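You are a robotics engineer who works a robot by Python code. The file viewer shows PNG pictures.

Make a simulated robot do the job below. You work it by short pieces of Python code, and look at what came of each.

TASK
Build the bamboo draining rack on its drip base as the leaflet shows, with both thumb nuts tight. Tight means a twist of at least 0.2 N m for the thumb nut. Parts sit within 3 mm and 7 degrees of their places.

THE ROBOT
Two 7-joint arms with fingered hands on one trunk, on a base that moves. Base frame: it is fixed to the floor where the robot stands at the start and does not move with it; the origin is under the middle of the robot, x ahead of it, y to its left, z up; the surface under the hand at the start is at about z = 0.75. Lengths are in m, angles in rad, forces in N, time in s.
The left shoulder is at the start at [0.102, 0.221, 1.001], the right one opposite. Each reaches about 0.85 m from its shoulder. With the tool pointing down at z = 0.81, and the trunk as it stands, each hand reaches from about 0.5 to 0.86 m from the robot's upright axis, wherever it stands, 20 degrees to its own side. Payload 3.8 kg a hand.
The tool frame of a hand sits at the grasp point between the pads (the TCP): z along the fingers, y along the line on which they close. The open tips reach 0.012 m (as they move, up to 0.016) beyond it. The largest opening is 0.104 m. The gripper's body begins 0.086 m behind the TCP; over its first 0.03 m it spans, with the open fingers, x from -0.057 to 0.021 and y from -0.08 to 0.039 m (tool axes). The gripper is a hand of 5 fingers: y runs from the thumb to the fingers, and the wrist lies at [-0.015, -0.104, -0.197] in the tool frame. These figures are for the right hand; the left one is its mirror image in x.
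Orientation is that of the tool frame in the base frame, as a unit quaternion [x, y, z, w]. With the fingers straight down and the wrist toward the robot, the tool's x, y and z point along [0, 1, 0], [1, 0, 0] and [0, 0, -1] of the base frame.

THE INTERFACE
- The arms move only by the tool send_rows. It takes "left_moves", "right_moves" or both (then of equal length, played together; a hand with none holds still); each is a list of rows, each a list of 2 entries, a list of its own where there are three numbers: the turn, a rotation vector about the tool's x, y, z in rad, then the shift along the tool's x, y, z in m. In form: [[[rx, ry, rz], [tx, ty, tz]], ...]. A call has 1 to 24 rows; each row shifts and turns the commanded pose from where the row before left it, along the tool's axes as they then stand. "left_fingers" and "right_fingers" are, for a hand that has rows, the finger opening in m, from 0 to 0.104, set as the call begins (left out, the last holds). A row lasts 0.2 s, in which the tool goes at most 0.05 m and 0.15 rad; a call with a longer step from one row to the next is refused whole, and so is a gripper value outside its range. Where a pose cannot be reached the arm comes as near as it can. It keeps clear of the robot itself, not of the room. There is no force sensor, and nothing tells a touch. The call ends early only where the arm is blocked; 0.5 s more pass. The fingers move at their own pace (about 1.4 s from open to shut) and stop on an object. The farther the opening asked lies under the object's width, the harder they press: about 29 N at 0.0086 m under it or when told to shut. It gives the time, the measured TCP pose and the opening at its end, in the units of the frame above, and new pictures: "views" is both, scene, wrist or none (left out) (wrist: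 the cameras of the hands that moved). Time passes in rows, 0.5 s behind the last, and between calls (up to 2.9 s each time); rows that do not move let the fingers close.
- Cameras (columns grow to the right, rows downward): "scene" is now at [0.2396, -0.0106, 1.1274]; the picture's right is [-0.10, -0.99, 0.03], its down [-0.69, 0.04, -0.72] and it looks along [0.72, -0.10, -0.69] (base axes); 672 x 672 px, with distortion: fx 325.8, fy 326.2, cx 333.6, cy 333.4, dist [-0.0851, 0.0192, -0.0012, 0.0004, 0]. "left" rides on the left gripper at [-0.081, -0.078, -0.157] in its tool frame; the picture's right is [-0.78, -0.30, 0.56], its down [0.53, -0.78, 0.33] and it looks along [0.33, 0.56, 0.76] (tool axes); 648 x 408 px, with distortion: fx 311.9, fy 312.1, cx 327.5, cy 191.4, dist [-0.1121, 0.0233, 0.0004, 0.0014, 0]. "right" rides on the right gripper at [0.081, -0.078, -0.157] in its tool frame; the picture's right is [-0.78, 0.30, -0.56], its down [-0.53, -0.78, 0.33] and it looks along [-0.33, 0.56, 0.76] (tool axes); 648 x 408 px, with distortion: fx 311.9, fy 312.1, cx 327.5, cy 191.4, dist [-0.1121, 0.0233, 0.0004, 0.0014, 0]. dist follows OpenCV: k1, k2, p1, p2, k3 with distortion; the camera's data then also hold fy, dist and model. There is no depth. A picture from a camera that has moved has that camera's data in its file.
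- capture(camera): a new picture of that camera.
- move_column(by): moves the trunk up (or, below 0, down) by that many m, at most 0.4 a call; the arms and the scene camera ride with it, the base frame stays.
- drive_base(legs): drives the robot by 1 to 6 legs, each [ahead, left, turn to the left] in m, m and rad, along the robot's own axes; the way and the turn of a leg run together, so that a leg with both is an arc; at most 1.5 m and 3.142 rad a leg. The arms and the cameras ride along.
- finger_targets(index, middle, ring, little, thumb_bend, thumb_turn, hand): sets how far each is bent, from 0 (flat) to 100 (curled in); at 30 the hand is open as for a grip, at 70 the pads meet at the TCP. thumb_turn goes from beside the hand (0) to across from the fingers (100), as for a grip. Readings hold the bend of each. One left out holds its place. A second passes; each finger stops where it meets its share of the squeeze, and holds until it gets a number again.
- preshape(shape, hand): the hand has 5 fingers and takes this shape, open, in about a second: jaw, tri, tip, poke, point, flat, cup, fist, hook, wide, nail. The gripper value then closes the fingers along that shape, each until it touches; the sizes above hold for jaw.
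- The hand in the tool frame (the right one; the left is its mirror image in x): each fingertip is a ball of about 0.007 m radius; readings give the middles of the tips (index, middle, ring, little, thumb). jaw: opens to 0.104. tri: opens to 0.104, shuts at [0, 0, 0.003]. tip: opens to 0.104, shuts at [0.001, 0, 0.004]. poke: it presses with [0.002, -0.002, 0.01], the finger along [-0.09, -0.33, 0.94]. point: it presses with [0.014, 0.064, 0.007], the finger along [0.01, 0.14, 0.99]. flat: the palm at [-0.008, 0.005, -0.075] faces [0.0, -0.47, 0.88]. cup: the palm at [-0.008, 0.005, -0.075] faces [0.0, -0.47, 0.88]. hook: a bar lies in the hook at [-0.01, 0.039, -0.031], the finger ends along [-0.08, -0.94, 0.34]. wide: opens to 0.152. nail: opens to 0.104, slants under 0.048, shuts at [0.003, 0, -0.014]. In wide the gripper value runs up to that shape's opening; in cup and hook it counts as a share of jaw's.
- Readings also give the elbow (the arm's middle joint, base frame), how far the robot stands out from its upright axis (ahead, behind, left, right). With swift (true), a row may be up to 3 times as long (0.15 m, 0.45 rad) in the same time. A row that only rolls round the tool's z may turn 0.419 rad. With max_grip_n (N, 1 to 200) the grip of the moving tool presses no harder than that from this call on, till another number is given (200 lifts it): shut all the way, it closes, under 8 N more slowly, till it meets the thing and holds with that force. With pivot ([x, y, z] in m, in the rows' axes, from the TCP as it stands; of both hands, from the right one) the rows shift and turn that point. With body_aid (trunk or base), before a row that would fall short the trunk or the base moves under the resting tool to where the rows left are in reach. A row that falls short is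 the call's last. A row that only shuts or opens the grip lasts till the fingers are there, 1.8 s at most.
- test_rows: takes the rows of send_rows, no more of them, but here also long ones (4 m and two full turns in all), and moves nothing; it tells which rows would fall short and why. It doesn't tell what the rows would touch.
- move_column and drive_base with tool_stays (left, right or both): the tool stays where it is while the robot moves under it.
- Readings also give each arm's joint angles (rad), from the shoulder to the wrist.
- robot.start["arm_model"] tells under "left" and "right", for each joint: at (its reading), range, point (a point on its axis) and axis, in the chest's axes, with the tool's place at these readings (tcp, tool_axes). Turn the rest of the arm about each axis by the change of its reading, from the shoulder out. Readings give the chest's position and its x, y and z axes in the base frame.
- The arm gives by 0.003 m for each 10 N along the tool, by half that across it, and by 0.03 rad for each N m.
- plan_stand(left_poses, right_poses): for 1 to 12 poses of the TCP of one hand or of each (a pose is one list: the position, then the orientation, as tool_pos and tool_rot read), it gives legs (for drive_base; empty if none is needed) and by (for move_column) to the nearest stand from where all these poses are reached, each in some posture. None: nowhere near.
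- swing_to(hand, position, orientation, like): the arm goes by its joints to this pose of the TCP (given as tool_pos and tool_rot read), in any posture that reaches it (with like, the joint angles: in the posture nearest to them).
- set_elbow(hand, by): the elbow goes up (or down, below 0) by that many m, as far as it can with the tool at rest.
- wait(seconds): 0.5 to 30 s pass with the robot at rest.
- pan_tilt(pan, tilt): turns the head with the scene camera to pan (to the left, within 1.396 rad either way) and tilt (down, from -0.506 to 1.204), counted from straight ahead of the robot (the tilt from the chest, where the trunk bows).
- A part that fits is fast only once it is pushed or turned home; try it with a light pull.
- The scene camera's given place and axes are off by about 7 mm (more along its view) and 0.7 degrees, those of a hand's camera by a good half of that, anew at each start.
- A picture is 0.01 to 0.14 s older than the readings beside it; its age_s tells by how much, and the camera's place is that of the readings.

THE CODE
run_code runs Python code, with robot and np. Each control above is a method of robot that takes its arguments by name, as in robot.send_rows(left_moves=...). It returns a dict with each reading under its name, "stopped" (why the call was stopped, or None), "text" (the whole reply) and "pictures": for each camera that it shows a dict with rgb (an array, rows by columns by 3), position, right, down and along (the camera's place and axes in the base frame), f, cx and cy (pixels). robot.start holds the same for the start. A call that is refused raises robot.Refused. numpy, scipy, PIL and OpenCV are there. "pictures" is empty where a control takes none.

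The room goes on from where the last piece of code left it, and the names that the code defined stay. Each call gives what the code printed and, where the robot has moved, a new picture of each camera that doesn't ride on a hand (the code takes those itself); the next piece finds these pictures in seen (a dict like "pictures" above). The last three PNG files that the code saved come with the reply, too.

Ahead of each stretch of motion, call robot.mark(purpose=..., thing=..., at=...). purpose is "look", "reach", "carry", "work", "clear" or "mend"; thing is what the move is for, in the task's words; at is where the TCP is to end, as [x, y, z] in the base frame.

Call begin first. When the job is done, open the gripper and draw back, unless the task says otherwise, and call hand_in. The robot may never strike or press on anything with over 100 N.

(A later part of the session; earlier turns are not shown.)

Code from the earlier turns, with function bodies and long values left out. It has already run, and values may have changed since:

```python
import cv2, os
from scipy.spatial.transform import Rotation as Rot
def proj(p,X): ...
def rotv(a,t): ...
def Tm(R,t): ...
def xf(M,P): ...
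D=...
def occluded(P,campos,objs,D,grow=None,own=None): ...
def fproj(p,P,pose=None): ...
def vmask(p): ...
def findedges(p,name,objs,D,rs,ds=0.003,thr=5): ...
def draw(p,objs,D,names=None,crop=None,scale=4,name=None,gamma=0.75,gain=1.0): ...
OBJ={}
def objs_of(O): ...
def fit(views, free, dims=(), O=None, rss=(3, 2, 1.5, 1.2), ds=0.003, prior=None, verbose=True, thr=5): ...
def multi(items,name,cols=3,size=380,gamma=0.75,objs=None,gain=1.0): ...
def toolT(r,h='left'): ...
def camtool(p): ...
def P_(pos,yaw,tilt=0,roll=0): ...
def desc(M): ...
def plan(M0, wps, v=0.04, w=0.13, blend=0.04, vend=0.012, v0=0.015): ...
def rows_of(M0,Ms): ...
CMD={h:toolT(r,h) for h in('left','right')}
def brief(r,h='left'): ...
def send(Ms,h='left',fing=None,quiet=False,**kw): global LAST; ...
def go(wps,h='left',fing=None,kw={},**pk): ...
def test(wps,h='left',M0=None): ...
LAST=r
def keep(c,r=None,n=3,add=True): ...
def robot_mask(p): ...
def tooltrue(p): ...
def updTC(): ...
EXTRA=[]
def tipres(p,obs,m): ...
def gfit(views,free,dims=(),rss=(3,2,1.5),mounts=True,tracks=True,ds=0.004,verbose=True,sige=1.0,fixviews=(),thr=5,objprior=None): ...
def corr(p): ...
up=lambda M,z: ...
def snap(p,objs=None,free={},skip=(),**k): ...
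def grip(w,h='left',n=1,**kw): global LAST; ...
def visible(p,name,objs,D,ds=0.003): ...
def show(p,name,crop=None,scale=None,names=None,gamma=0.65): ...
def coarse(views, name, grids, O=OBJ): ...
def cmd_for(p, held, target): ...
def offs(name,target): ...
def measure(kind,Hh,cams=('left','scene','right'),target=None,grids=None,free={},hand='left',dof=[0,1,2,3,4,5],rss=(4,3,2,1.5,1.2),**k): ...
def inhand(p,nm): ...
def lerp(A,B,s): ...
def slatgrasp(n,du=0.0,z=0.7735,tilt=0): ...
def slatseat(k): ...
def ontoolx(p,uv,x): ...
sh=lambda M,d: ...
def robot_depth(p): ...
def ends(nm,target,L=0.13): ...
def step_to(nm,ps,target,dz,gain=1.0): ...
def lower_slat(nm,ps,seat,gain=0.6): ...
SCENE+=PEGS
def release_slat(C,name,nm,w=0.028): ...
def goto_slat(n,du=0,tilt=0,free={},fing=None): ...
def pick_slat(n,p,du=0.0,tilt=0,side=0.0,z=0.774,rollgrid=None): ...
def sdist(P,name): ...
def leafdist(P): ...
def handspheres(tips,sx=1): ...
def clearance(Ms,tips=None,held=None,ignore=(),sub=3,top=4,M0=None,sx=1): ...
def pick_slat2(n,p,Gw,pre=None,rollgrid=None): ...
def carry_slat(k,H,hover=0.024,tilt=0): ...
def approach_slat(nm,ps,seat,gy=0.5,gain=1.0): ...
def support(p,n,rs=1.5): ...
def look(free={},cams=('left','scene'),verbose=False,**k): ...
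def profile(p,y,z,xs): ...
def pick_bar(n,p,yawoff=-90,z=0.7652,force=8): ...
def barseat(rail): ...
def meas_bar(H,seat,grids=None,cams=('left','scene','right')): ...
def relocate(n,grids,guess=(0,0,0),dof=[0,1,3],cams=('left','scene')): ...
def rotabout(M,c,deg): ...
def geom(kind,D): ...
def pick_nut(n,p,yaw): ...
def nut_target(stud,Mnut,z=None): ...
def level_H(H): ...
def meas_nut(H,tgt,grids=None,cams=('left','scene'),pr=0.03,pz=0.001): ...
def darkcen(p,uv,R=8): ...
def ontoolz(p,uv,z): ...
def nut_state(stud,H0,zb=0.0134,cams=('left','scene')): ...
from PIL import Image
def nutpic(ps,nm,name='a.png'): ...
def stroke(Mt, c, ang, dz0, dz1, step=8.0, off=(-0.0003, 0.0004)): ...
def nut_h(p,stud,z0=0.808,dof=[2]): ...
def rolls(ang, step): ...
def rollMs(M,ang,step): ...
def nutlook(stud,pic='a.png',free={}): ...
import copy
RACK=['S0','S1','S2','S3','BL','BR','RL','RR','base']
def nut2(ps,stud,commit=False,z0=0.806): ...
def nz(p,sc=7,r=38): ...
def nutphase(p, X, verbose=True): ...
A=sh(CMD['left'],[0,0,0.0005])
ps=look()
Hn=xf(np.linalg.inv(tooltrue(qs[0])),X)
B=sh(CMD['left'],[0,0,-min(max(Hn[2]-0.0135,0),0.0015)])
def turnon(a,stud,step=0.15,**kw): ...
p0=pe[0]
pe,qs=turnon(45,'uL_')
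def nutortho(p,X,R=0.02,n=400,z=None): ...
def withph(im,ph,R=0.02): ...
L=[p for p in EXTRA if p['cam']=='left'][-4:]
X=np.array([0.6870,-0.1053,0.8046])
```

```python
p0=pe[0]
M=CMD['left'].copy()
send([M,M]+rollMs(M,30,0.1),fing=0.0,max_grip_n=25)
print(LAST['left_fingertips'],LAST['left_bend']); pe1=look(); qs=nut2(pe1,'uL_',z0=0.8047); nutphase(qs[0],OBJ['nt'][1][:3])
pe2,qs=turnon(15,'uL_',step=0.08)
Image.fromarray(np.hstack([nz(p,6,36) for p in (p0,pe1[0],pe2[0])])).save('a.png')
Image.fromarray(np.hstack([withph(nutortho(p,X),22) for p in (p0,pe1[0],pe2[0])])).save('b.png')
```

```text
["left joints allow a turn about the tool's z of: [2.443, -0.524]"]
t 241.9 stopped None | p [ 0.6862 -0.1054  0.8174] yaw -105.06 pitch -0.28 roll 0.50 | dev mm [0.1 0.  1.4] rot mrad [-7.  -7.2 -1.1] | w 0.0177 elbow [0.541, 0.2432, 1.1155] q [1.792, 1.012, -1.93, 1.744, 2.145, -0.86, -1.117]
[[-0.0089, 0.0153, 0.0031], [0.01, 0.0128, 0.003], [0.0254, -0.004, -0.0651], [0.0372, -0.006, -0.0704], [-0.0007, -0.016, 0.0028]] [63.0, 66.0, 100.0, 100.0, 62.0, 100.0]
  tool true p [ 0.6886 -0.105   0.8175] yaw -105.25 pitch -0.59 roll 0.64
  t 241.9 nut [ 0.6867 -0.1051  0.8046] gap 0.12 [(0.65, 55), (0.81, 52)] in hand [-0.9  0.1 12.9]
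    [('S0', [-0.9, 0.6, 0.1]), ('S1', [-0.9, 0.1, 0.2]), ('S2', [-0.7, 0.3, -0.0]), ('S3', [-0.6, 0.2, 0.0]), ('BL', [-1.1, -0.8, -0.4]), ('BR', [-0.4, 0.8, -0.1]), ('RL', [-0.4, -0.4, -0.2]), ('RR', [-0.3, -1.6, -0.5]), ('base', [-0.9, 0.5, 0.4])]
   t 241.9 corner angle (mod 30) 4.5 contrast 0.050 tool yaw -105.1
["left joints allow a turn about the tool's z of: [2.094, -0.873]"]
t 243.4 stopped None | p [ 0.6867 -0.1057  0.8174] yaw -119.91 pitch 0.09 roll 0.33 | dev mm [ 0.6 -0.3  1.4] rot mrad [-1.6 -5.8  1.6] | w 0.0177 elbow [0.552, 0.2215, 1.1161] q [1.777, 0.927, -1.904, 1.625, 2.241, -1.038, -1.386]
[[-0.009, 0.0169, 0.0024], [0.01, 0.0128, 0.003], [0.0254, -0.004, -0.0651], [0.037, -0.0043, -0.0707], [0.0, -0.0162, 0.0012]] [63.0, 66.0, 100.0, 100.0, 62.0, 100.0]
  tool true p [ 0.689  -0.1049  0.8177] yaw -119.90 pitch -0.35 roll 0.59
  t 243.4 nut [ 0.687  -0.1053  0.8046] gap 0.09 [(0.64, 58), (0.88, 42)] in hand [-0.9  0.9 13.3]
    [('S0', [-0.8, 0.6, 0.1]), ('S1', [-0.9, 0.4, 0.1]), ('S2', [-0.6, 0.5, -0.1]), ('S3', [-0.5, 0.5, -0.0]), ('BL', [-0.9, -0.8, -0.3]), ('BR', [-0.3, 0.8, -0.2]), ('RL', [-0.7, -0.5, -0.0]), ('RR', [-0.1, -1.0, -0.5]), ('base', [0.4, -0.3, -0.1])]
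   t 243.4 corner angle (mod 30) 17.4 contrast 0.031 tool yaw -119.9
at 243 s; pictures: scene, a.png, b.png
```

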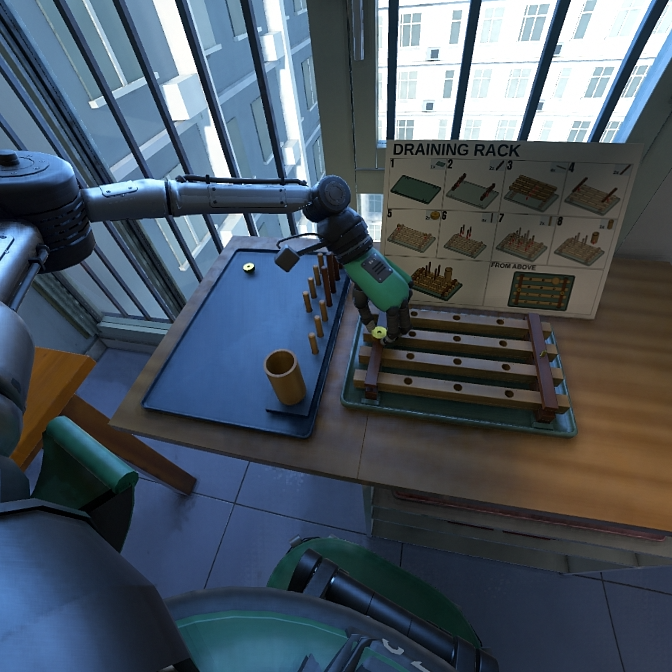

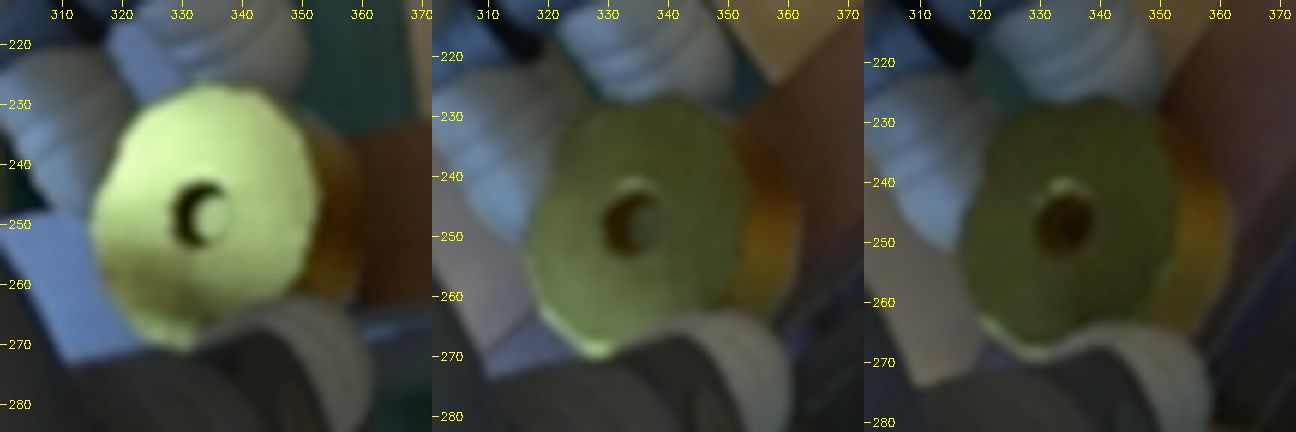

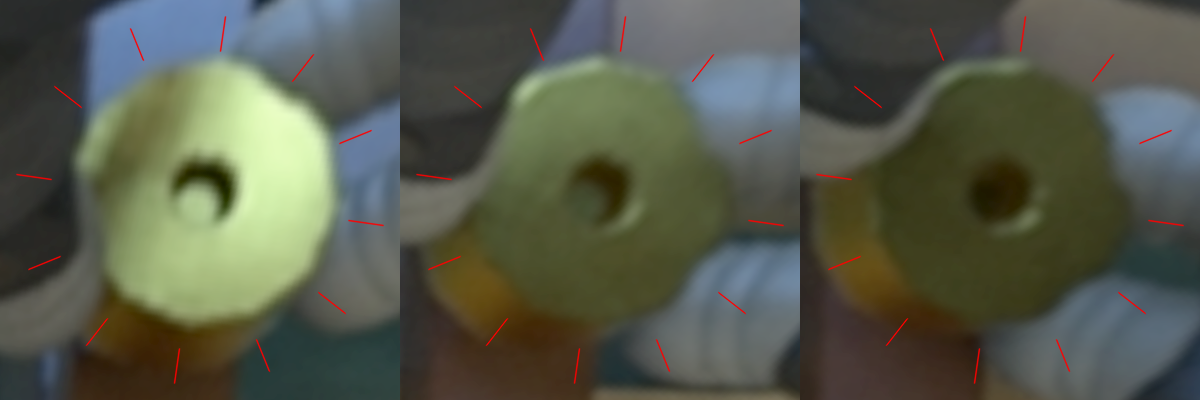

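```python
p0=pe2[0]
pe1,qs=turnon(30,'uL_',step=0.1)
Image.fromarray(np.hstack([nz(p,6,36) for p in (p0,pe1[0])])).save('a.png')
Image.fromarray(np.hstack([withph(nutortho(p,X),22) for p in (p0,pe1[0])])).save('b.png')
```

```text
["left joints allow a turn about the tool's z of: [1.571, -1.396]"]
t 245.5 stopped None | p [ 0.682  -0.1122  0.8202] yaw -150.67 pitch -0.26 roll 0.69 | dev mm [-4.1 -6.8  4.2] rot mrad [-12.7  -1.9 -11.7] | w 0.0007 elbow [0.5759, 0.1704, 1.108] q [1.723, 0.735, -1.847, 1.405, 2.269, -1.391, -1.829]
[[-0.0082, 0.0065, 0.0031], [0.0052, 0.0086, 0.0042], [0.0254, -0.004, -0.0651], [0.037, -0.0043, -0.0707], [0.0069, 0.0053, -0.0031]] [70.0, 69.0, 100.0, 100.0, 74.0, 100.0]
  tool true p [ 0.6836 -0.1093  0.8196] yaw -150.60 pitch -0.47 roll 0.66
  t 245.5 nut [ 0.6887 -0.1033  0.8074] gap 2.93 [(0.18, 79), (0.76, 37)] in hand [-2.5 -7.5 11.6]
    [('S0', [2.9, 5.1, -1.1]), ('S1', [3.0, 6.6, -1.0]), ('S2', [3.3, 5.7, -1.1]), ('S3', [2.9, 4.9, -1.2]), ('BL', [4.9, 0.8, -1.0]), ('BR', [0.6, 2.8, -1.2]), ('RL', [0.3, 0.2, 0.2]), ('RR', [0.3, 0.5, 0.1]), ('base', [1.7, 0.9, -0.6])]
   t 245.5 corner angle (mod 30) 14.1 contrast 0.027 tool yaw -150.6
at 246 s; pictures: scene, a.png, b.png
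```

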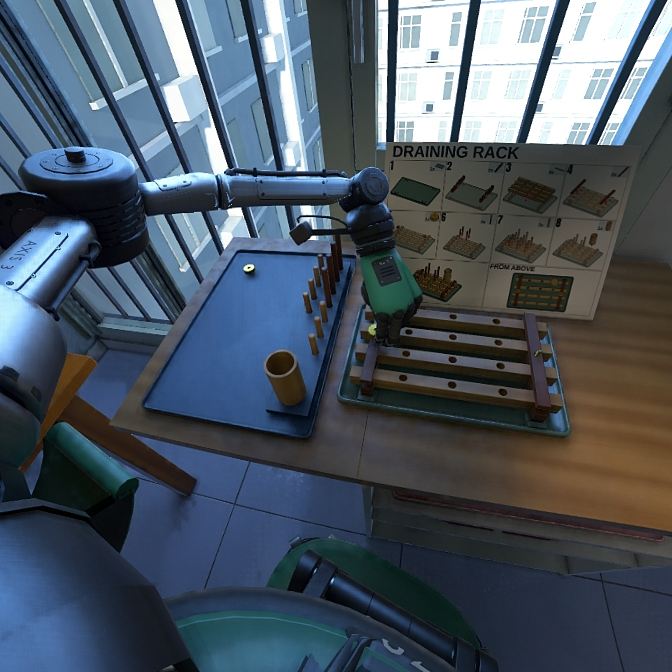

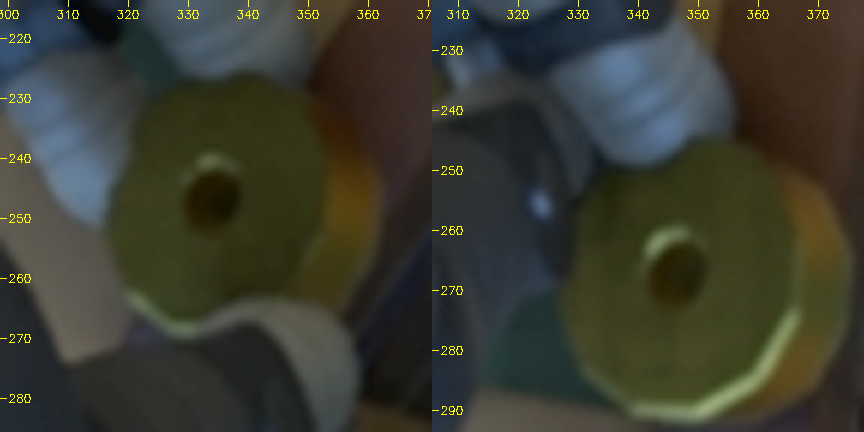

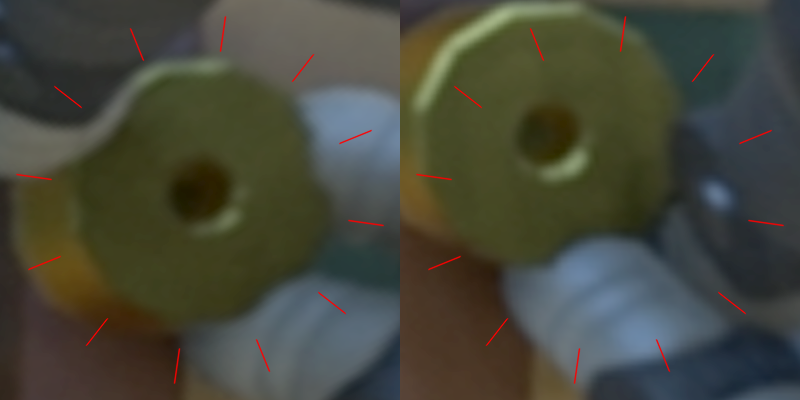

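```python
GROUP=lambda:[n for n in RACK+['uL_','uR_','nL','nR']+PLACED if n in OBJ]
PLACED=[]
def moverack(dx,dy,dyaw,c0=None):
    c0=np.array(OBJ['uL_'][1][:2] if c0 is None else c0).copy(); R=rotv([0,0,1],dyaw)[:2,:2]
    for n in GROUP():
        v=np.r_[OBJ[n][1],np.zeros(6-len(OBJ[n][1]))].astype(float); v[:2]=c0+R@(v[:2]-c0)+[dx,dy]; v[3]+=dyaw; OBJ[n][1]=v
def fitrack(ps,iters=2,verbose=True,rss=(3,2,1.5)):
    # rigid update from the slats' and bars' own fits
    tot=np.zeros(3)
    for it in range(iters):
        names=['S0','S1','S2','S3']; sav=copy.deepcopy({n:OBJ[n] for n in RACK})
        for p in ps: p['objs']=list(SCENE)
        gfit(ps,{n:[0,1,3] for n in RACK},mounts=False,tracks=False,ds=0.002,thr=3,verbose=False,rss=rss,objprior=[0.004,0.004,0.003,0.03,0.02,0.02])
        d=np.array([(OBJ[n][1]-sav[n][1])[[0,1,3]] for n in names]).mean(0); c0=np.mean([sav[n][1][:2] for n in names],0)
        res={n:(OBJ[n][1]-sav[n][1])[[0,1,3]] for n in RACK}; OBJ.update(sav); moverack(d[0],d[1],d[2],c0); tot+=d
    if verbose: print('  rack moved',np.round(tot*[1000,1000,57.3],2),'rest',[(n,np.round(res[n]*[1000,1000,57.3],1).tolist()) for n in RACK])
    return tot
SAVE_RACK=copy.deepcopy({n:OBJ[n] for n in GROUP()})
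moverack(0.0045,0.006,np.radians(-1.1))
ps=[keep(c_,add=False) for c_ in ('left','scene','right')]; EXTRA.extend(ps)
fitrack(ps,3,rss=(4,3,2,1.5))
qs=nut2(ps[:2],'uL_',z0=0.8046); print(OBJ['uL_'][1],desc(tooltrue(ps[0])))
show(qs[0],'a.png',scale=2); show(ps[1],'b.png',crop=(320,280,600,460),scale=4.5)
```

```text
rack moved [1.34 0.42 0.01] rest [('S0', [-0.1, 0.2, 0.0]), ('S1', [-0.1, -0.1, 0.2]), ('S2', [0.2, -0.1, -0.0]), ('S3', [0.1, 0.0, -0.1]), ('BL', [-0.0, -1.1, -0.1]), ('BR', [0.3, 0.2, -0.1]), ('RL', [0.5, -0.6, -0.0]), ('RR', [0.0, -0.6, 0.2]), ('base', [0.2, -1.7, -0.1])]
  t 245.5 nut [ 0.6935 -0.0991  0.8046] gap 0.11 [(0.77, 105), (0.76, 50)] in hand [ -3.8 -13.8  14.2]
    [('S0', [-0.2, 0.2, 0.0]), ('S1', [-0.1, -0.1, 0.1]), ('S2', [0.2, -0.0, -0.1]), ('S3', [0.1, 0.0, -0.2]), ('BL', [-0.0, -1.2, -0.0]), ('BR', [-0.4, 0.3, -0.1]), ('RL', [0.5, -0.6, -0.0]), ('RR', [-0.1, -0.7, 0.1]), ('base', [0.2, -1.8, -0.1])]
[ 0.6932 -0.0989  0.817  -0.019   0.      0.    ] p [ 0.6832 -0.109   0.8189] yaw -150.60 pitch -0.32 roll 0.64
at 246 s; pictures: a.png, b.png
```

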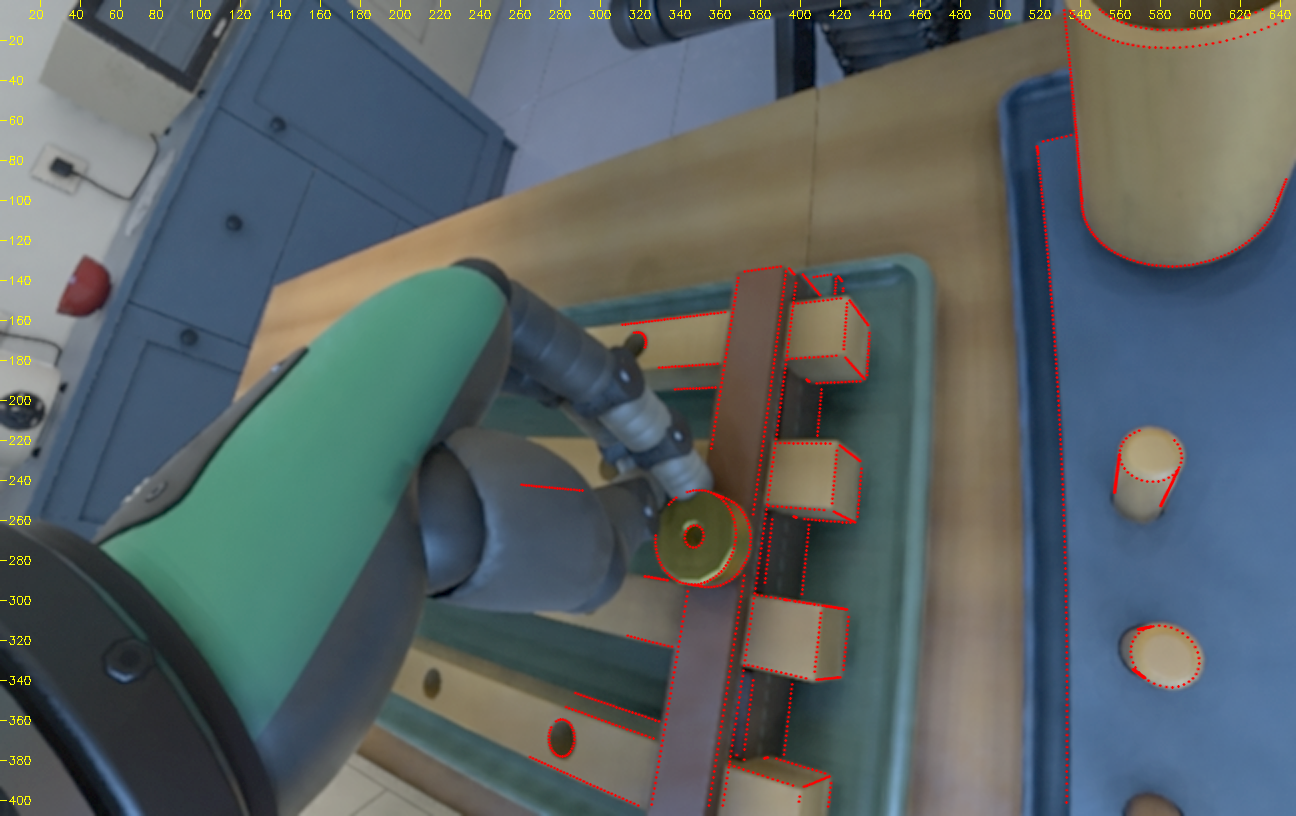

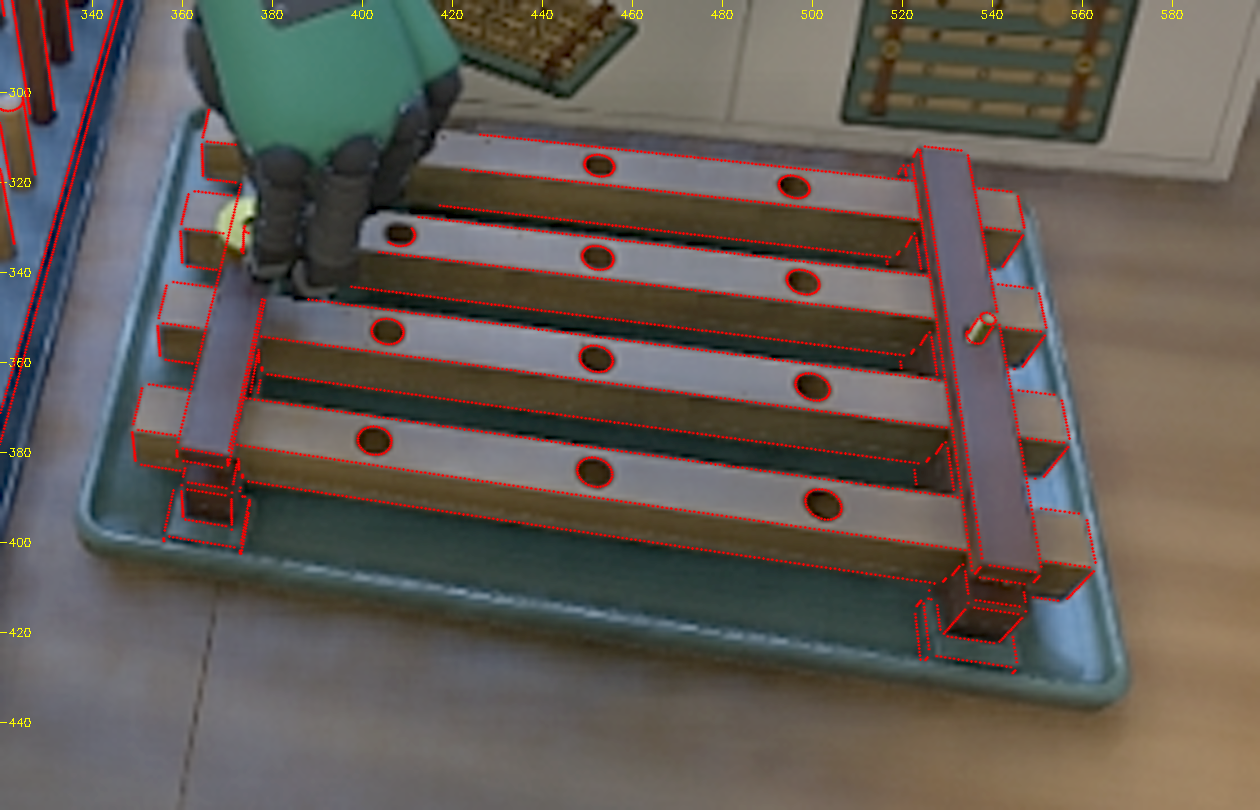

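```python
c=OBJ['nt'][1][:2].copy(); print(c)
M=CMD['left'].copy()
W1=Tm(M[:3,:3],[0.6807,-0.1114,0.8195]); W2=up(W1,0.018)
robot.mark(purpose='mend',thing='thumb nut',at=[float(c[0]),float(c[1]),0.834])
send([lerp(M,W1,0.6),W1,up(W1,0.003),up(W1,0.009),up(W1,0.016)],max_grip_n=10,quiet=True)
W3=P_((c[0]-0.0008,c[1]+0.0002,0.836),-100); W4=P_((c[0]-0.0008,c[1]+0.0002,0.826),-60)
go([W3,W4],fing=0.038,v=0.02,w=0.145,blend=0.01,vend=0.006)
ps=look(); fitrack(ps); qs=nut2(ps,'uL_',z0=0.8046); X=OBJ['nt'][1][:3].copy(); nutphase(qs[0],X)
show(qs[0],'a.png',scale=2)
```

```text
[ 0.6935 -0.0991]
["left joints allow a turn about the tool's z of: [1.571, -1.396]"]
["left joints allow a turn about the tool's z of: [3.142, -2.618]"]
t 250.9 stopped None | p [ 0.6932 -0.1011  0.828 ] yaw -60.68 pitch -0.11 roll -0.03 | dev mm [ 0.5 -2.2  2. ] rot mrad [ -1.9  -0.5 -11.8] | w 0.0365 elbow [0.5153, 0.2761, 1.1357] q [1.976, 1.141, -2.121, 2.059, 1.34, -0.59, 0.243]
  tool true p [ 0.6922 -0.0996  0.8276] yaw -60.77 pitch -0.34 roll -0.08
  rack moved [0.35 0.13 0.02] rest [('S0', [-0.1, 0.3, 0.0]), ('S1', [-0.0, -0.1, 0.1]), ('S2', [0.3, -0.1, -0.0]), ('S3', [0.1, -0.0, -0.1]), ('BL', [-0.4, -1.0, -0.2]), ('BR', [-0.5, 0.4, -0.1]), ('RL', [-0.6, -0.7, -0.2]), ('RR', [0.1, -0.8, -0.0]), ('base', [-0.0, -1.3, 0.0])]
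  t 250.9 nut [ 0.6945 -0.0992  0.8036] gap -0.89 [(0.77, 114), (0.94, 113)] in hand [ 2.2  0.5 24.2]
    [('S0', [-0.2, 0.3, -0.0]), ('S1', [-0.1, -0.1, 0.1]), ('S2', [0.3, -0.1, -0.0]), ('S3', [0.1, -0.0, -0.1]), ('BL', [-0.4, -1.1, -0.3]), ('BR', [-0.5, 0.4, -0.1]), ('RL', [-0.8, -0.8, -0.1]), ('RR', [-0.0, -0.7, -0.0]), ('base', [-0.1, -1.2, 0.0])]
   t 250.9 corner angle (mod 30) 16.5 contrast 0.045 tool yaw -60.7
at 251 s; pictures: scene, a.png
```

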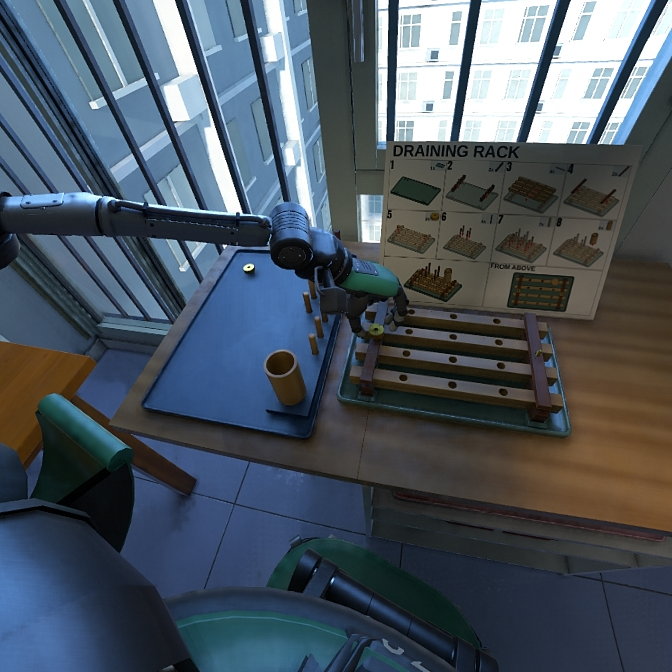

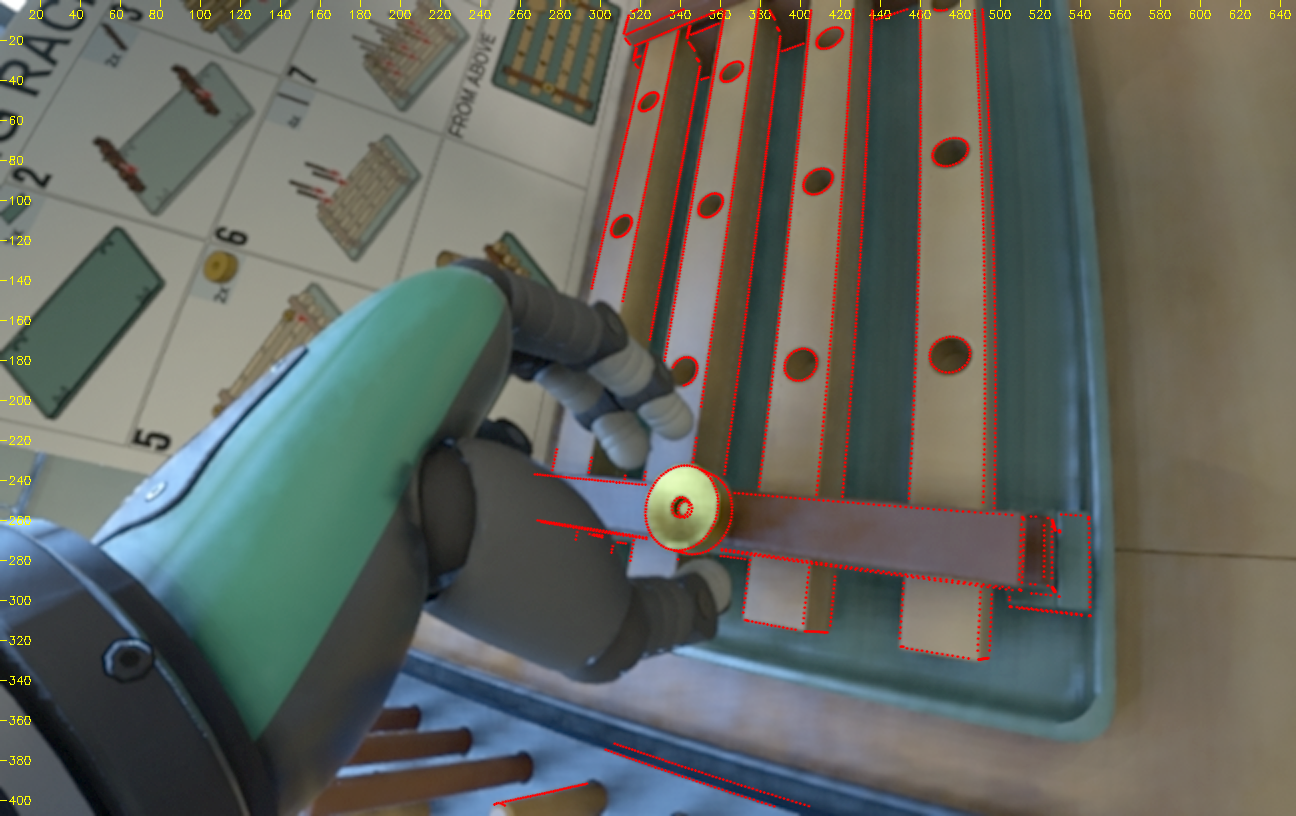

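```python
OBJ['uL_'][1][:2]=[0.6938,-0.0992]
for n,d in (('BL',[-0.0003,-0.001]),('RL',[-0.0004,-0.0006]),('RR',[0,-0.0006]),('base',[0,-0.0012])): OBJ[n][1][:2]+=d
B=P_((0.6938,-0.0988,0.8152),-70)
robot.mark(purpose='work',thing='thumb nut',at=[float(v) for v in B[:3,3]])
go(B,v=0.012,vend=0.004,v0=0.006)
pa=look()
send([B,B,B]+rollMs(B,35,0.1),fing=0.0,max_grip_n=18)
print(LAST['left_fingertips'],LAST['left_bend']); pe=look(); qs=nut2(pe,'uL_',z0=0.8046); nutphase(qs[0],OBJ['nt'][1][:3])
Image.fromarray(np.hstack([nz(p,6,40) for p in (pa[0],pe[0])])).save('a.png')
Image.fromarray(np.hstack([withph(nutortho(p,np.r_[OBJ['uL_'][1][:2],0.8046]),16) for p in (pa[0],pe[0])])).save('b.png')
```

```text
["left joints allow a turn about the tool's z of: [2.967, 0.0]"]
t 251.9 stopped None | p [ 0.6932 -0.0997  0.817 ] yaw -70.66 pitch -0.02 roll 0.11 | dev mm [-0.6 -0.9  1.8] rot mrad [  0.3  -2.  -11.5] | w 0.0365 elbow [0.5195, 0.269, 1.1328] q [1.93, 1.119, -2.103, 1.977, 1.597, -0.564, -0.152]
  tool true p [ 0.6935 -0.1     0.8164] yaw -70.84 pitch -0.26 roll 0.10
["left joints allow a turn about the tool's z of: [2.269, -0.524]"]
t 255.8 stopped None | p [ 0.6918 -0.0985  0.8165] yaw -105.29 pitch -0.11 roll 0.02 | dev mm [-2.   0.3  1.3] rot mrad [-2.   0.3 -5. ] | w 0.0165 elbow [0.54, 0.2443, 1.1135] q [1.744, 1.012, -1.885, 1.707, 2.143, -0.894, -1.143]
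[[-0.0097, 0.0132, 0.0036], [0.009, 0.0153, 0.0033], [0.0249, -0.0049, -0.0662], [0.0371, -0.0064, -0.0693], [-0.0065, -0.0168, 0.0018]] [65.0, 64.0, 100.0, 100.0, 62.0, 99.0]
  tool true p [ 0.692  -0.0987  0.8168] yaw -105.42 pitch -0.36 roll 0.04
  t 255.8 nut [ 0.6939 -0.0991  0.8046] gap 0.09 [(0.72, 47), (0.88, 41)] in hand [ 2.1 -0.3 12.1]
    [('S0', [-0.1, 0.1, -0.0]), ('S1', [-0.2, -0.4, 0.1]), ('S2', [0.1, -0.3, -0.1]), ('S3', [-0.2, -0.3, -0.1]), ('BL', [0.1, -0.2, -0.3]), ('BR', [0.2, 0.3, -0.2]), ('RL', [0.8, -0.3, -0.1]), ('RR', [-0.4, -1.4, -0.6]), ('base', [-0.0, -0.5, -0.1])]
   t 255.8 corner angle (mod 30) 15.6 contrast 0.040 tool yaw -105.4
at 256 s; pictures: scene, a.png, b.png
```

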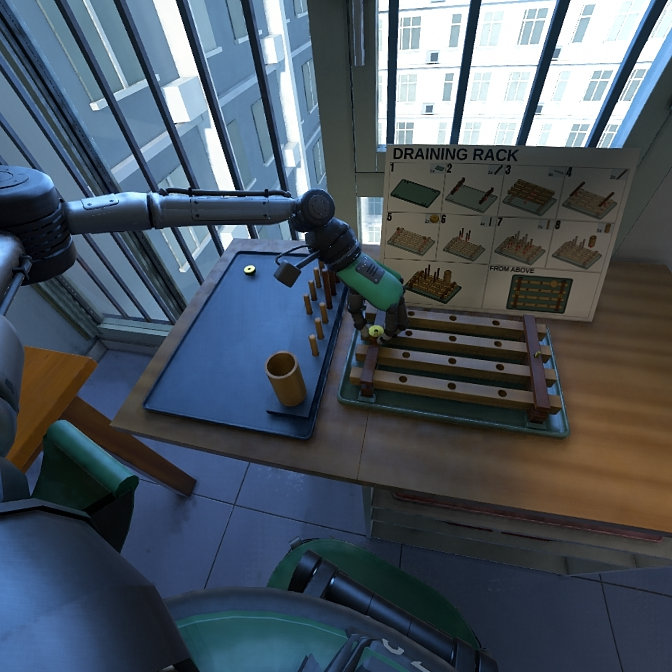

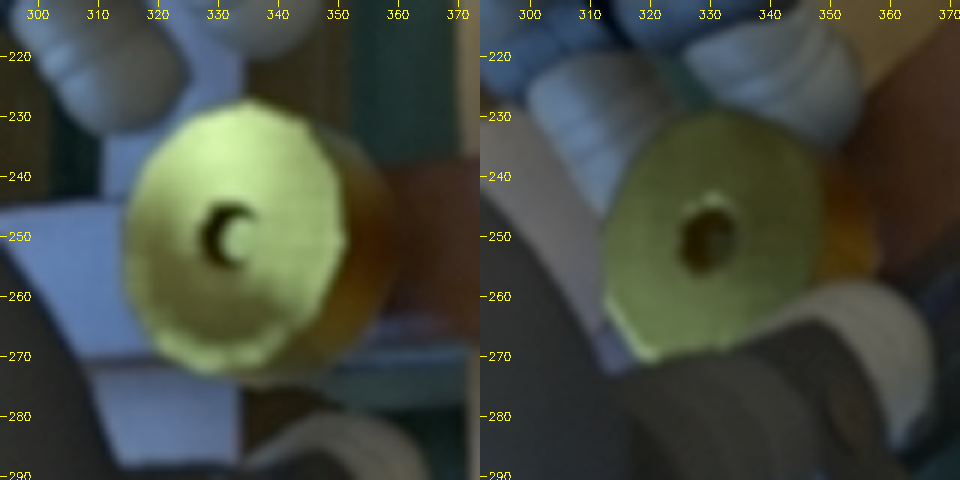

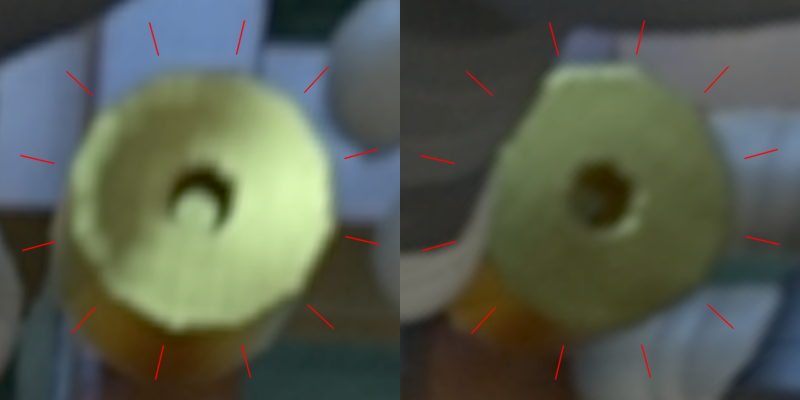

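```python
robot.mark(purpose='clear',thing='thumb nut',at=[float(v) for v in CMD['left'][:3,3]])
grip(0.038,n=1)
pr=look()
def relrot(p0,p1):
    d=Rot.from_matrix(tooltrue(p1)[:3,:3]@tooltrue(p0)[:3,:3].T).as_rotvec()*1000; print('  spring-back mrad',np.round(d,1),'shift mm',np.round((tooltrue(p1)-tooltrue(p0))[:3,3]*1000,2))
relrot(pe[0],pr[0]); qs=nut2(pr,'uL_',z0=0.8046); nutphase(qs[0],OBJ['nt'][1][:3])
print(pe[0]['r']['left_joint angles'],pr[0]['r']['left_joint angles'])
Image.fromarray(np.hstack([withph(nutortho(p,np.r_[OBJ['uL_'][1][:2],0.8046]),16) for p in (pa[0],pr[0])])).save('b.png')
```

```text
t 257.4 stopped None | p [ 0.6941 -0.1     0.8159] yaw -105.51 pitch 0.05 roll 0.34 | dev mm [ 0.3 -1.2  0.7] rot mrad [-0.8 -5.9 -9. ] | w 0.0389 elbow [0.5403, 0.2424, 1.116] q [1.745, 1.009, -1.883, 1.703, 2.142, -0.897, -1.147]
[[-0.0083, 0.0254, 0.0042], [0.0088, 0.0257, 0.0039], [0.0251, -0.007, -0.0565], [0.0366, -0.0084, -0.0632], [0.0005, -0.0268, 0.0033]]
  tool true p [ 0.694  -0.0989  0.8168] yaw -105.63 pitch -0.27 roll 0.27
  spring-back mrad [ 0.5 -4.2 -3.7] shift mm [ 2.04 -0.13  0.05]
  t 257.4 nut [ 0.694  -0.0993  0.8045] gap -0.01 [(0.72, 114), (0.96, 99)] in hand [ 0.1  0.2 12.3]
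    [('S0', [-0.1, 0.1, -0.1]), ('S1', [-0.1, -0.4, 0.0]), ('S2', [0.2, -0.3, -0.1]), ('S3', [-0.1, -0.1, -0.1]), ('BL', [0.2, -0.3, -0.4]), ('BR', [0.2, 0.3, -0.2]), ('RL', [1.0, -0.3, -0.2]), ('RR', [-0.3, -1.5, -0.7]), ('base', [0.0, -0.5, -0.1])]
   t 257.4 corner angle (mod 30) 16.4 contrast 0.035 tool yaw -105.7
[1.744, 1.012, -1.885, 1.707, 2.143, -0.894, -1.143] [1.745, 1.009, -1.883, 1.703, 2.142, -0.897, -1.147]
at 257 s; pictures: scene, b.png
```

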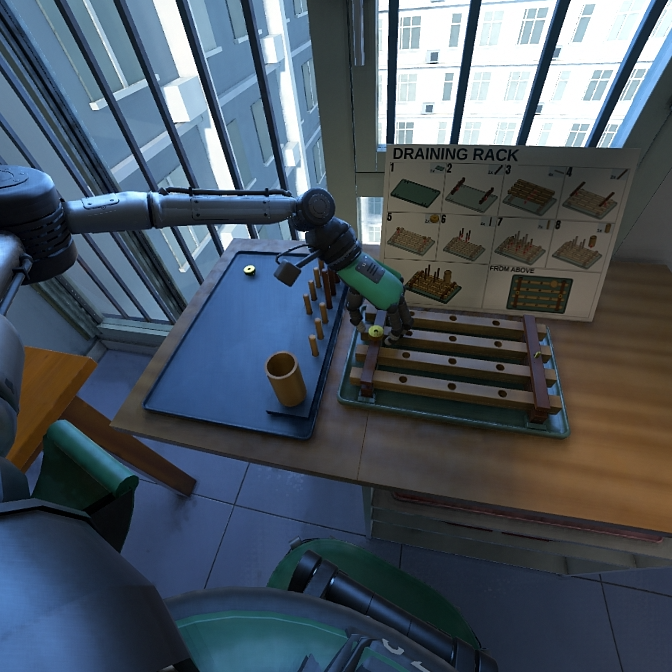

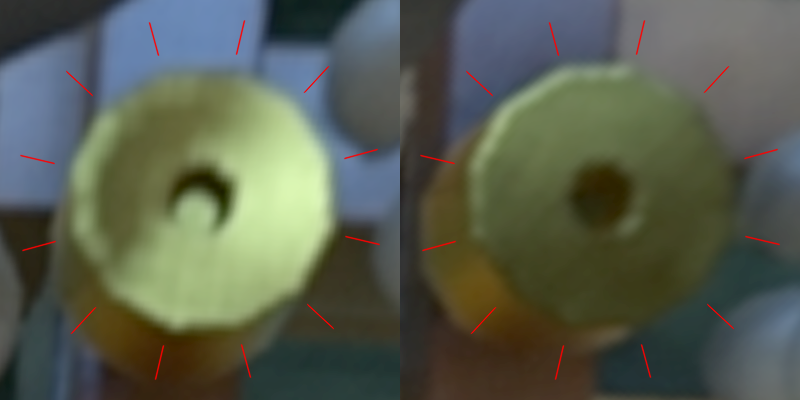

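```python
am=robot.start['arm_model']['left']
print(am.keys() if isinstance(am,dict) else type(am))
print(am)
```

```text
dict_keys(['at', 'range', 'point', 'axis', 'slides', 'tcp', 'tool_axes'])
{'at': [1.57621, 0.92066, -0.56077, 2.28656, 1.24215, -2.0101, 1.00758], 'range': [[-1.15192, 2.96706], [-0.40143, 2.56563], [-2.56563, 2.56563], [0.03491, 2.51327], [-2.86234, 2.86234], [-2.00713, 2.00713], [-3.00197, 3.00197]], 'point': [[0.0396, 0.1521, 0.0002], [0.0396, 0.2211, 0.0002], [0.0927, 0.2909, 0.0005], [0.2288, 0.444, 0.0263], [0.2419, 0.3753, 0.1099], [0.2237, 0.2046, 0.2523], [0.2693, 0.2046, 0.2215]], 'axis': [[0.0, -1.0, 0.0], [-0.0056, 0.0, 1.0], [-0.6052, -0.796, -0.0034], [0.6771, -0.5126, -0.528], [0.0813, 0.7652, -0.6386], [-0.4737, -0.5341, -0.7003], [-0.8283, -0.0001, 0.5603]], 'slides': [False, False, False, False, False, False, False], 'tcp': [0.3865, 0.1896, 0.0996], 'tool_axes': [[-0.0002, 1.0, 0.0], [0.946, 0.0002, 0.3243], [0.3243, 0.0, -0.946]]}
at 257 s; pictures: none, as the robot has not moved
```

```python
OBJ['nL']=['nut',np.array([0.6939,-0.0992,0.8045,0,0,0.])]; SCENE.append('nL')
print(OBJ['uR_'][1],OBJ['n1'][1])
b=OBJ['n1'][1]; s=OBJ['uR_'][1]
pre=[up(CMD['left'],0.09),P_((b[0],b[1],0.9),-30),P_((b[0],b[1],0.768),-30),P_((b[0],b[1],0.92),-30)]
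for y0,y1 in ((60,-150),(75,-170),(90,-200)):
    w=pre+[P_((s[0],s[1],0.9),y0),P_((s[0],s[1],0.82),y0)]+[P_((s[0],s[1],0.82),y) for y in np.linspace(y0,y1,15)[1:]]
    print(y0,y1,np.round(np.linspace(y0,y1,15)[1:])); test(w)
```

```text
[ 0.6826 -0.3584  0.8164 -0.0187  0.      0.    ] [0.8951 0.2265 0.7544 0.     0.     0.    ]
60 -150 [  45.   30.   15.    0.  -15.  -30.  -45.  -60.  -75.  -90. -105. -120. -135. -150.]
every row is in reach
left fingertips at the last pose, as now bent (base frame): [[0.653, -0.364, 0.818], [0.662, -0.38, 0.818], [0.698, -0.377, 0.879], [0.704, -0.387, 0.885], [0.703, -0.346, 0.819]]
75 -170 [  58.   40.   22.    5.  -12.  -30.  -48.  -65.  -82. -100. -118. -135. -152. -170.]
left hand would fall short: row 5, 6, 7, 19, 20 (row 5: joint 2, 6 at its end (1 is at the shoulder); short by 0.015 m and 0.052 rad; the last pose is in reach with the trunk moved by -0.1 m; with body_aid the robot looks for a place from which the rows are in reach)
left fingertips at the last pose, as now bent (base frame): [[0.653, -0.355, 0.818], [0.656, -0.372, 0.818], [0.691, -0.383, 0.879], [0.694, -0.393, 0.885], [0.706, -0.355, 0.819]]
90 -200 [  69.   49.   28.    7.  -14.  -34.  -55.  -76.  -96. -117. -138. -159. -179. -200.]
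left hand would fall short: row 5, 6, 7, 8, 18, 19, 20 (row 5: joint 2, 6 at its end (1 is at the shoulder); short by 0.035 m and 0.122 rad; no clear posture reaches the last pose from here; it does with the base 0.1 m ahead and 0.0 to the left and the trunk moved by -0.15; it does with the tool turned by [-0.471, -0.209, 0.0] rad about the base axes; with body_aid the robot looks for a place from which the rows are in reach)
left fingertips at the last pose, as now bent (base frame): [[0.659, -0.342, 0.818], [0.652, -0.359, 0.818], [0.678, -0.385, 0.879], [0.675, -0.396, 0.885], [0.705, -0.369, 0.819]]
at 257 s; pictures: scene
```

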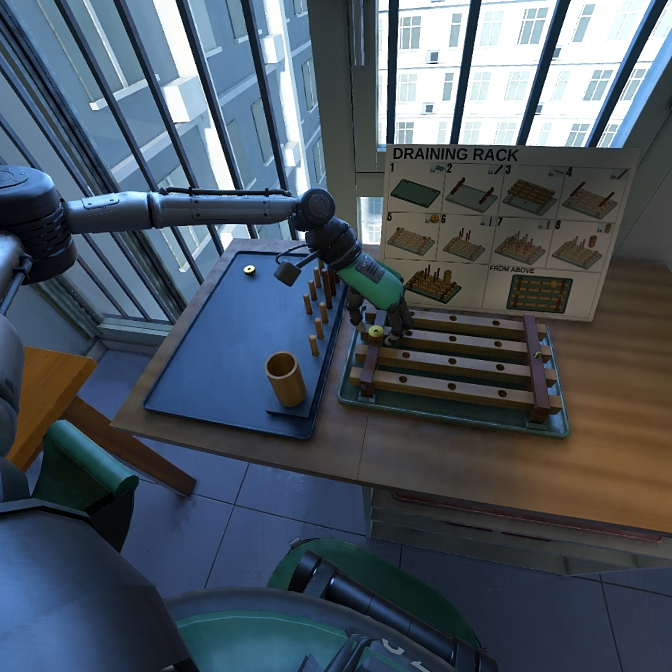

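```python
M=CMD['left']
wps=[up(M,0.035),P_((0.72,-0.04,0.915),-85),P_((0.83,0.14,0.915),-50),P_((b[0]-0.002,b[1]-0.004,0.85),-32),P_((b[0],b[1],0.798),-30,1.5)]
Ms=plan(M,wps,v=0.045,blend=0.035,vend=0.008); print(len(Ms)); _=clearance(Ms,M0=M)
robot.mark(purpose='reach',thing='thumb nut',at=[float(b[0]),float(b[1]),0.768])
send(Ms)
ps=look({'n1':[0,1]})
show(ps[0],'a.png',scale=2)
```

```text
15
  clearance mm [(5.5, 'nL', 'f0', 0.02), (8.0, 'BL', 'f0', 0.0), (8.3, 'S1', 'f0', 0.0), (10.0, 'S2', 'th', 0.0)]
["left joints allow a turn about the tool's z of: [0.524, -0.175]"]
t 261.0 stopped None | p [0.8989 0.2238 0.7999] yaw -30.77 pitch -1.54 roll -0.08 | dev mm [ 3.8 -2.7  1.9] rot mrad [ -1.5   0.2 -13.4] | w 0.0389 elbow [0.5004, 0.2873, 1.1033] q [1.677, 1.21, -1.922, 1.023, 2.251, -0.649, -0.761]
  tool true p [0.8992 0.2241 0.7997] yaw -30.80 pitch -1.63 roll -0.07
   n1 [0.8949 0.2263 0.7544] [0. 0. 0.] support [(0.98, 97), (0.91, 116)]
at 261 s; pictures: scene, a.png
```

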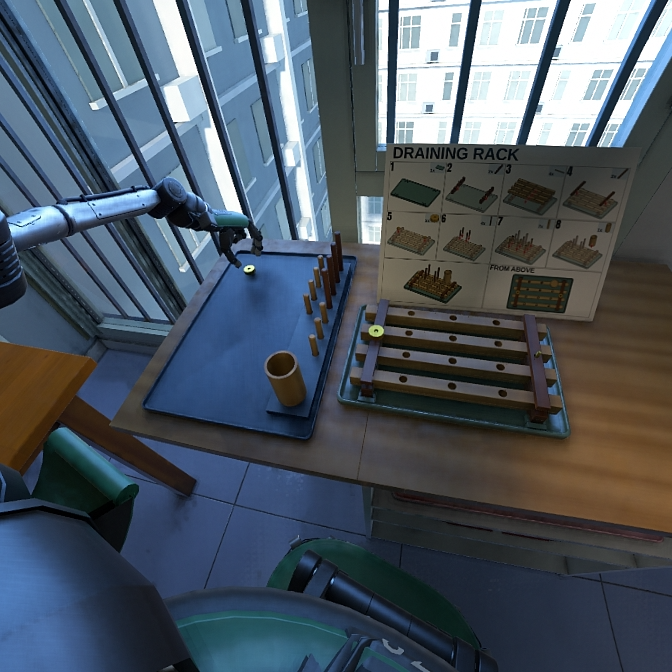

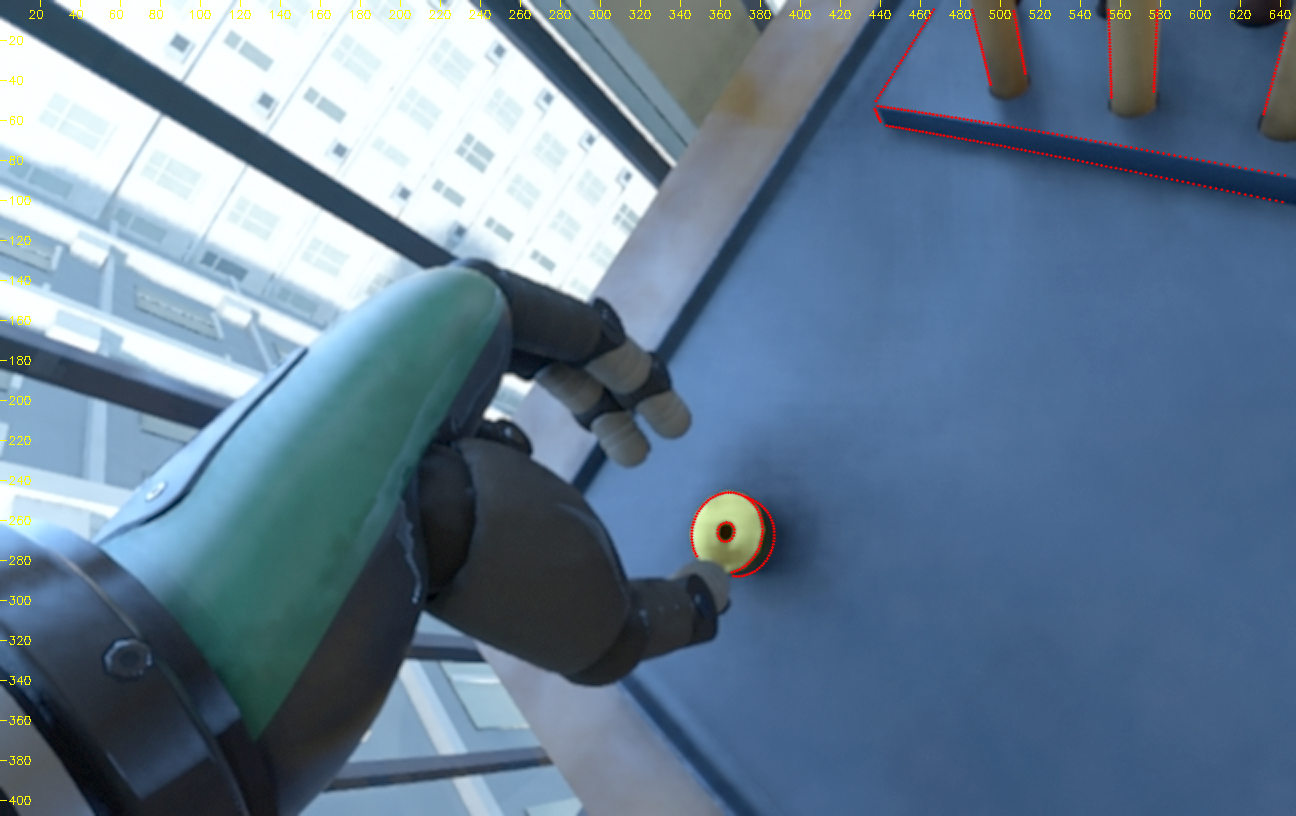

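```python
M=CMD['left']; CMD['left']=Tm(rotv([0,0,1],-0.012)@M[:3,:3],M[:3,3]+[0.0039,-0.0025,0]); ps[0]['cmd']=CMD['left'].copy()
nm,ps,H=pick_nut('n1',ps[0],-30)
uv=proj(ps[0],OBJ[nm][1][:3]); show(ps[0],'a.png',crop=(int(uv[0])-70,int(uv[1])-60,int(uv[0])+60,int(uv[1])+50),scale=7)
```

```text
["left joints allow a turn about the tool's z of: [0.349, -0.175]"]
t 261.9 stopped None | p [0.8955 0.2263 0.7675] yaw -29.74 pitch -1.38 roll -0.14 | dev mm [0.8 0.2 1.2] rot mrad [-3.2  1.8  2.5] | w 0.0389 elbow [0.5025, 0.2846, 1.0922] q [1.578, 1.187, -1.89, 0.991, 2.306, -0.59, -0.806]
t 263.2 stopped None | p [0.8953 0.2264 0.7676] yaw -29.74 pitch -1.38 roll -0.14 | dev mm [0.6 0.3 1.3] rot mrad [-3.2  1.8  2.5] | w 0.0218 elbow [0.5025, 0.2846, 1.0922] q [1.578, 1.187, -1.892, 0.993, 2.304, -0.59, -0.806]
[[-0.009, 0.0151, 0.0044], [0.0092, 0.0158, 0.003], [0.0254, -0.0075, -0.0565], [0.036, -0.0074, -0.0622], [-0.0001, -0.0207, 0.0032]]
  tool true p [0.8945 0.2256 0.7672] yaw -29.76 pitch -1.50 roll -0.08 | in hand [   0.9   -1.9   13.3   60.    -1.6 -179.7]
  off (u,v,w) mm [-1.28  0.9  -0.58] yaw,pitch,roll deg [ 0.24  0.33 -0.48]
  support (0.94, 69)
at 263 s; pictures: scene, a.png
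```

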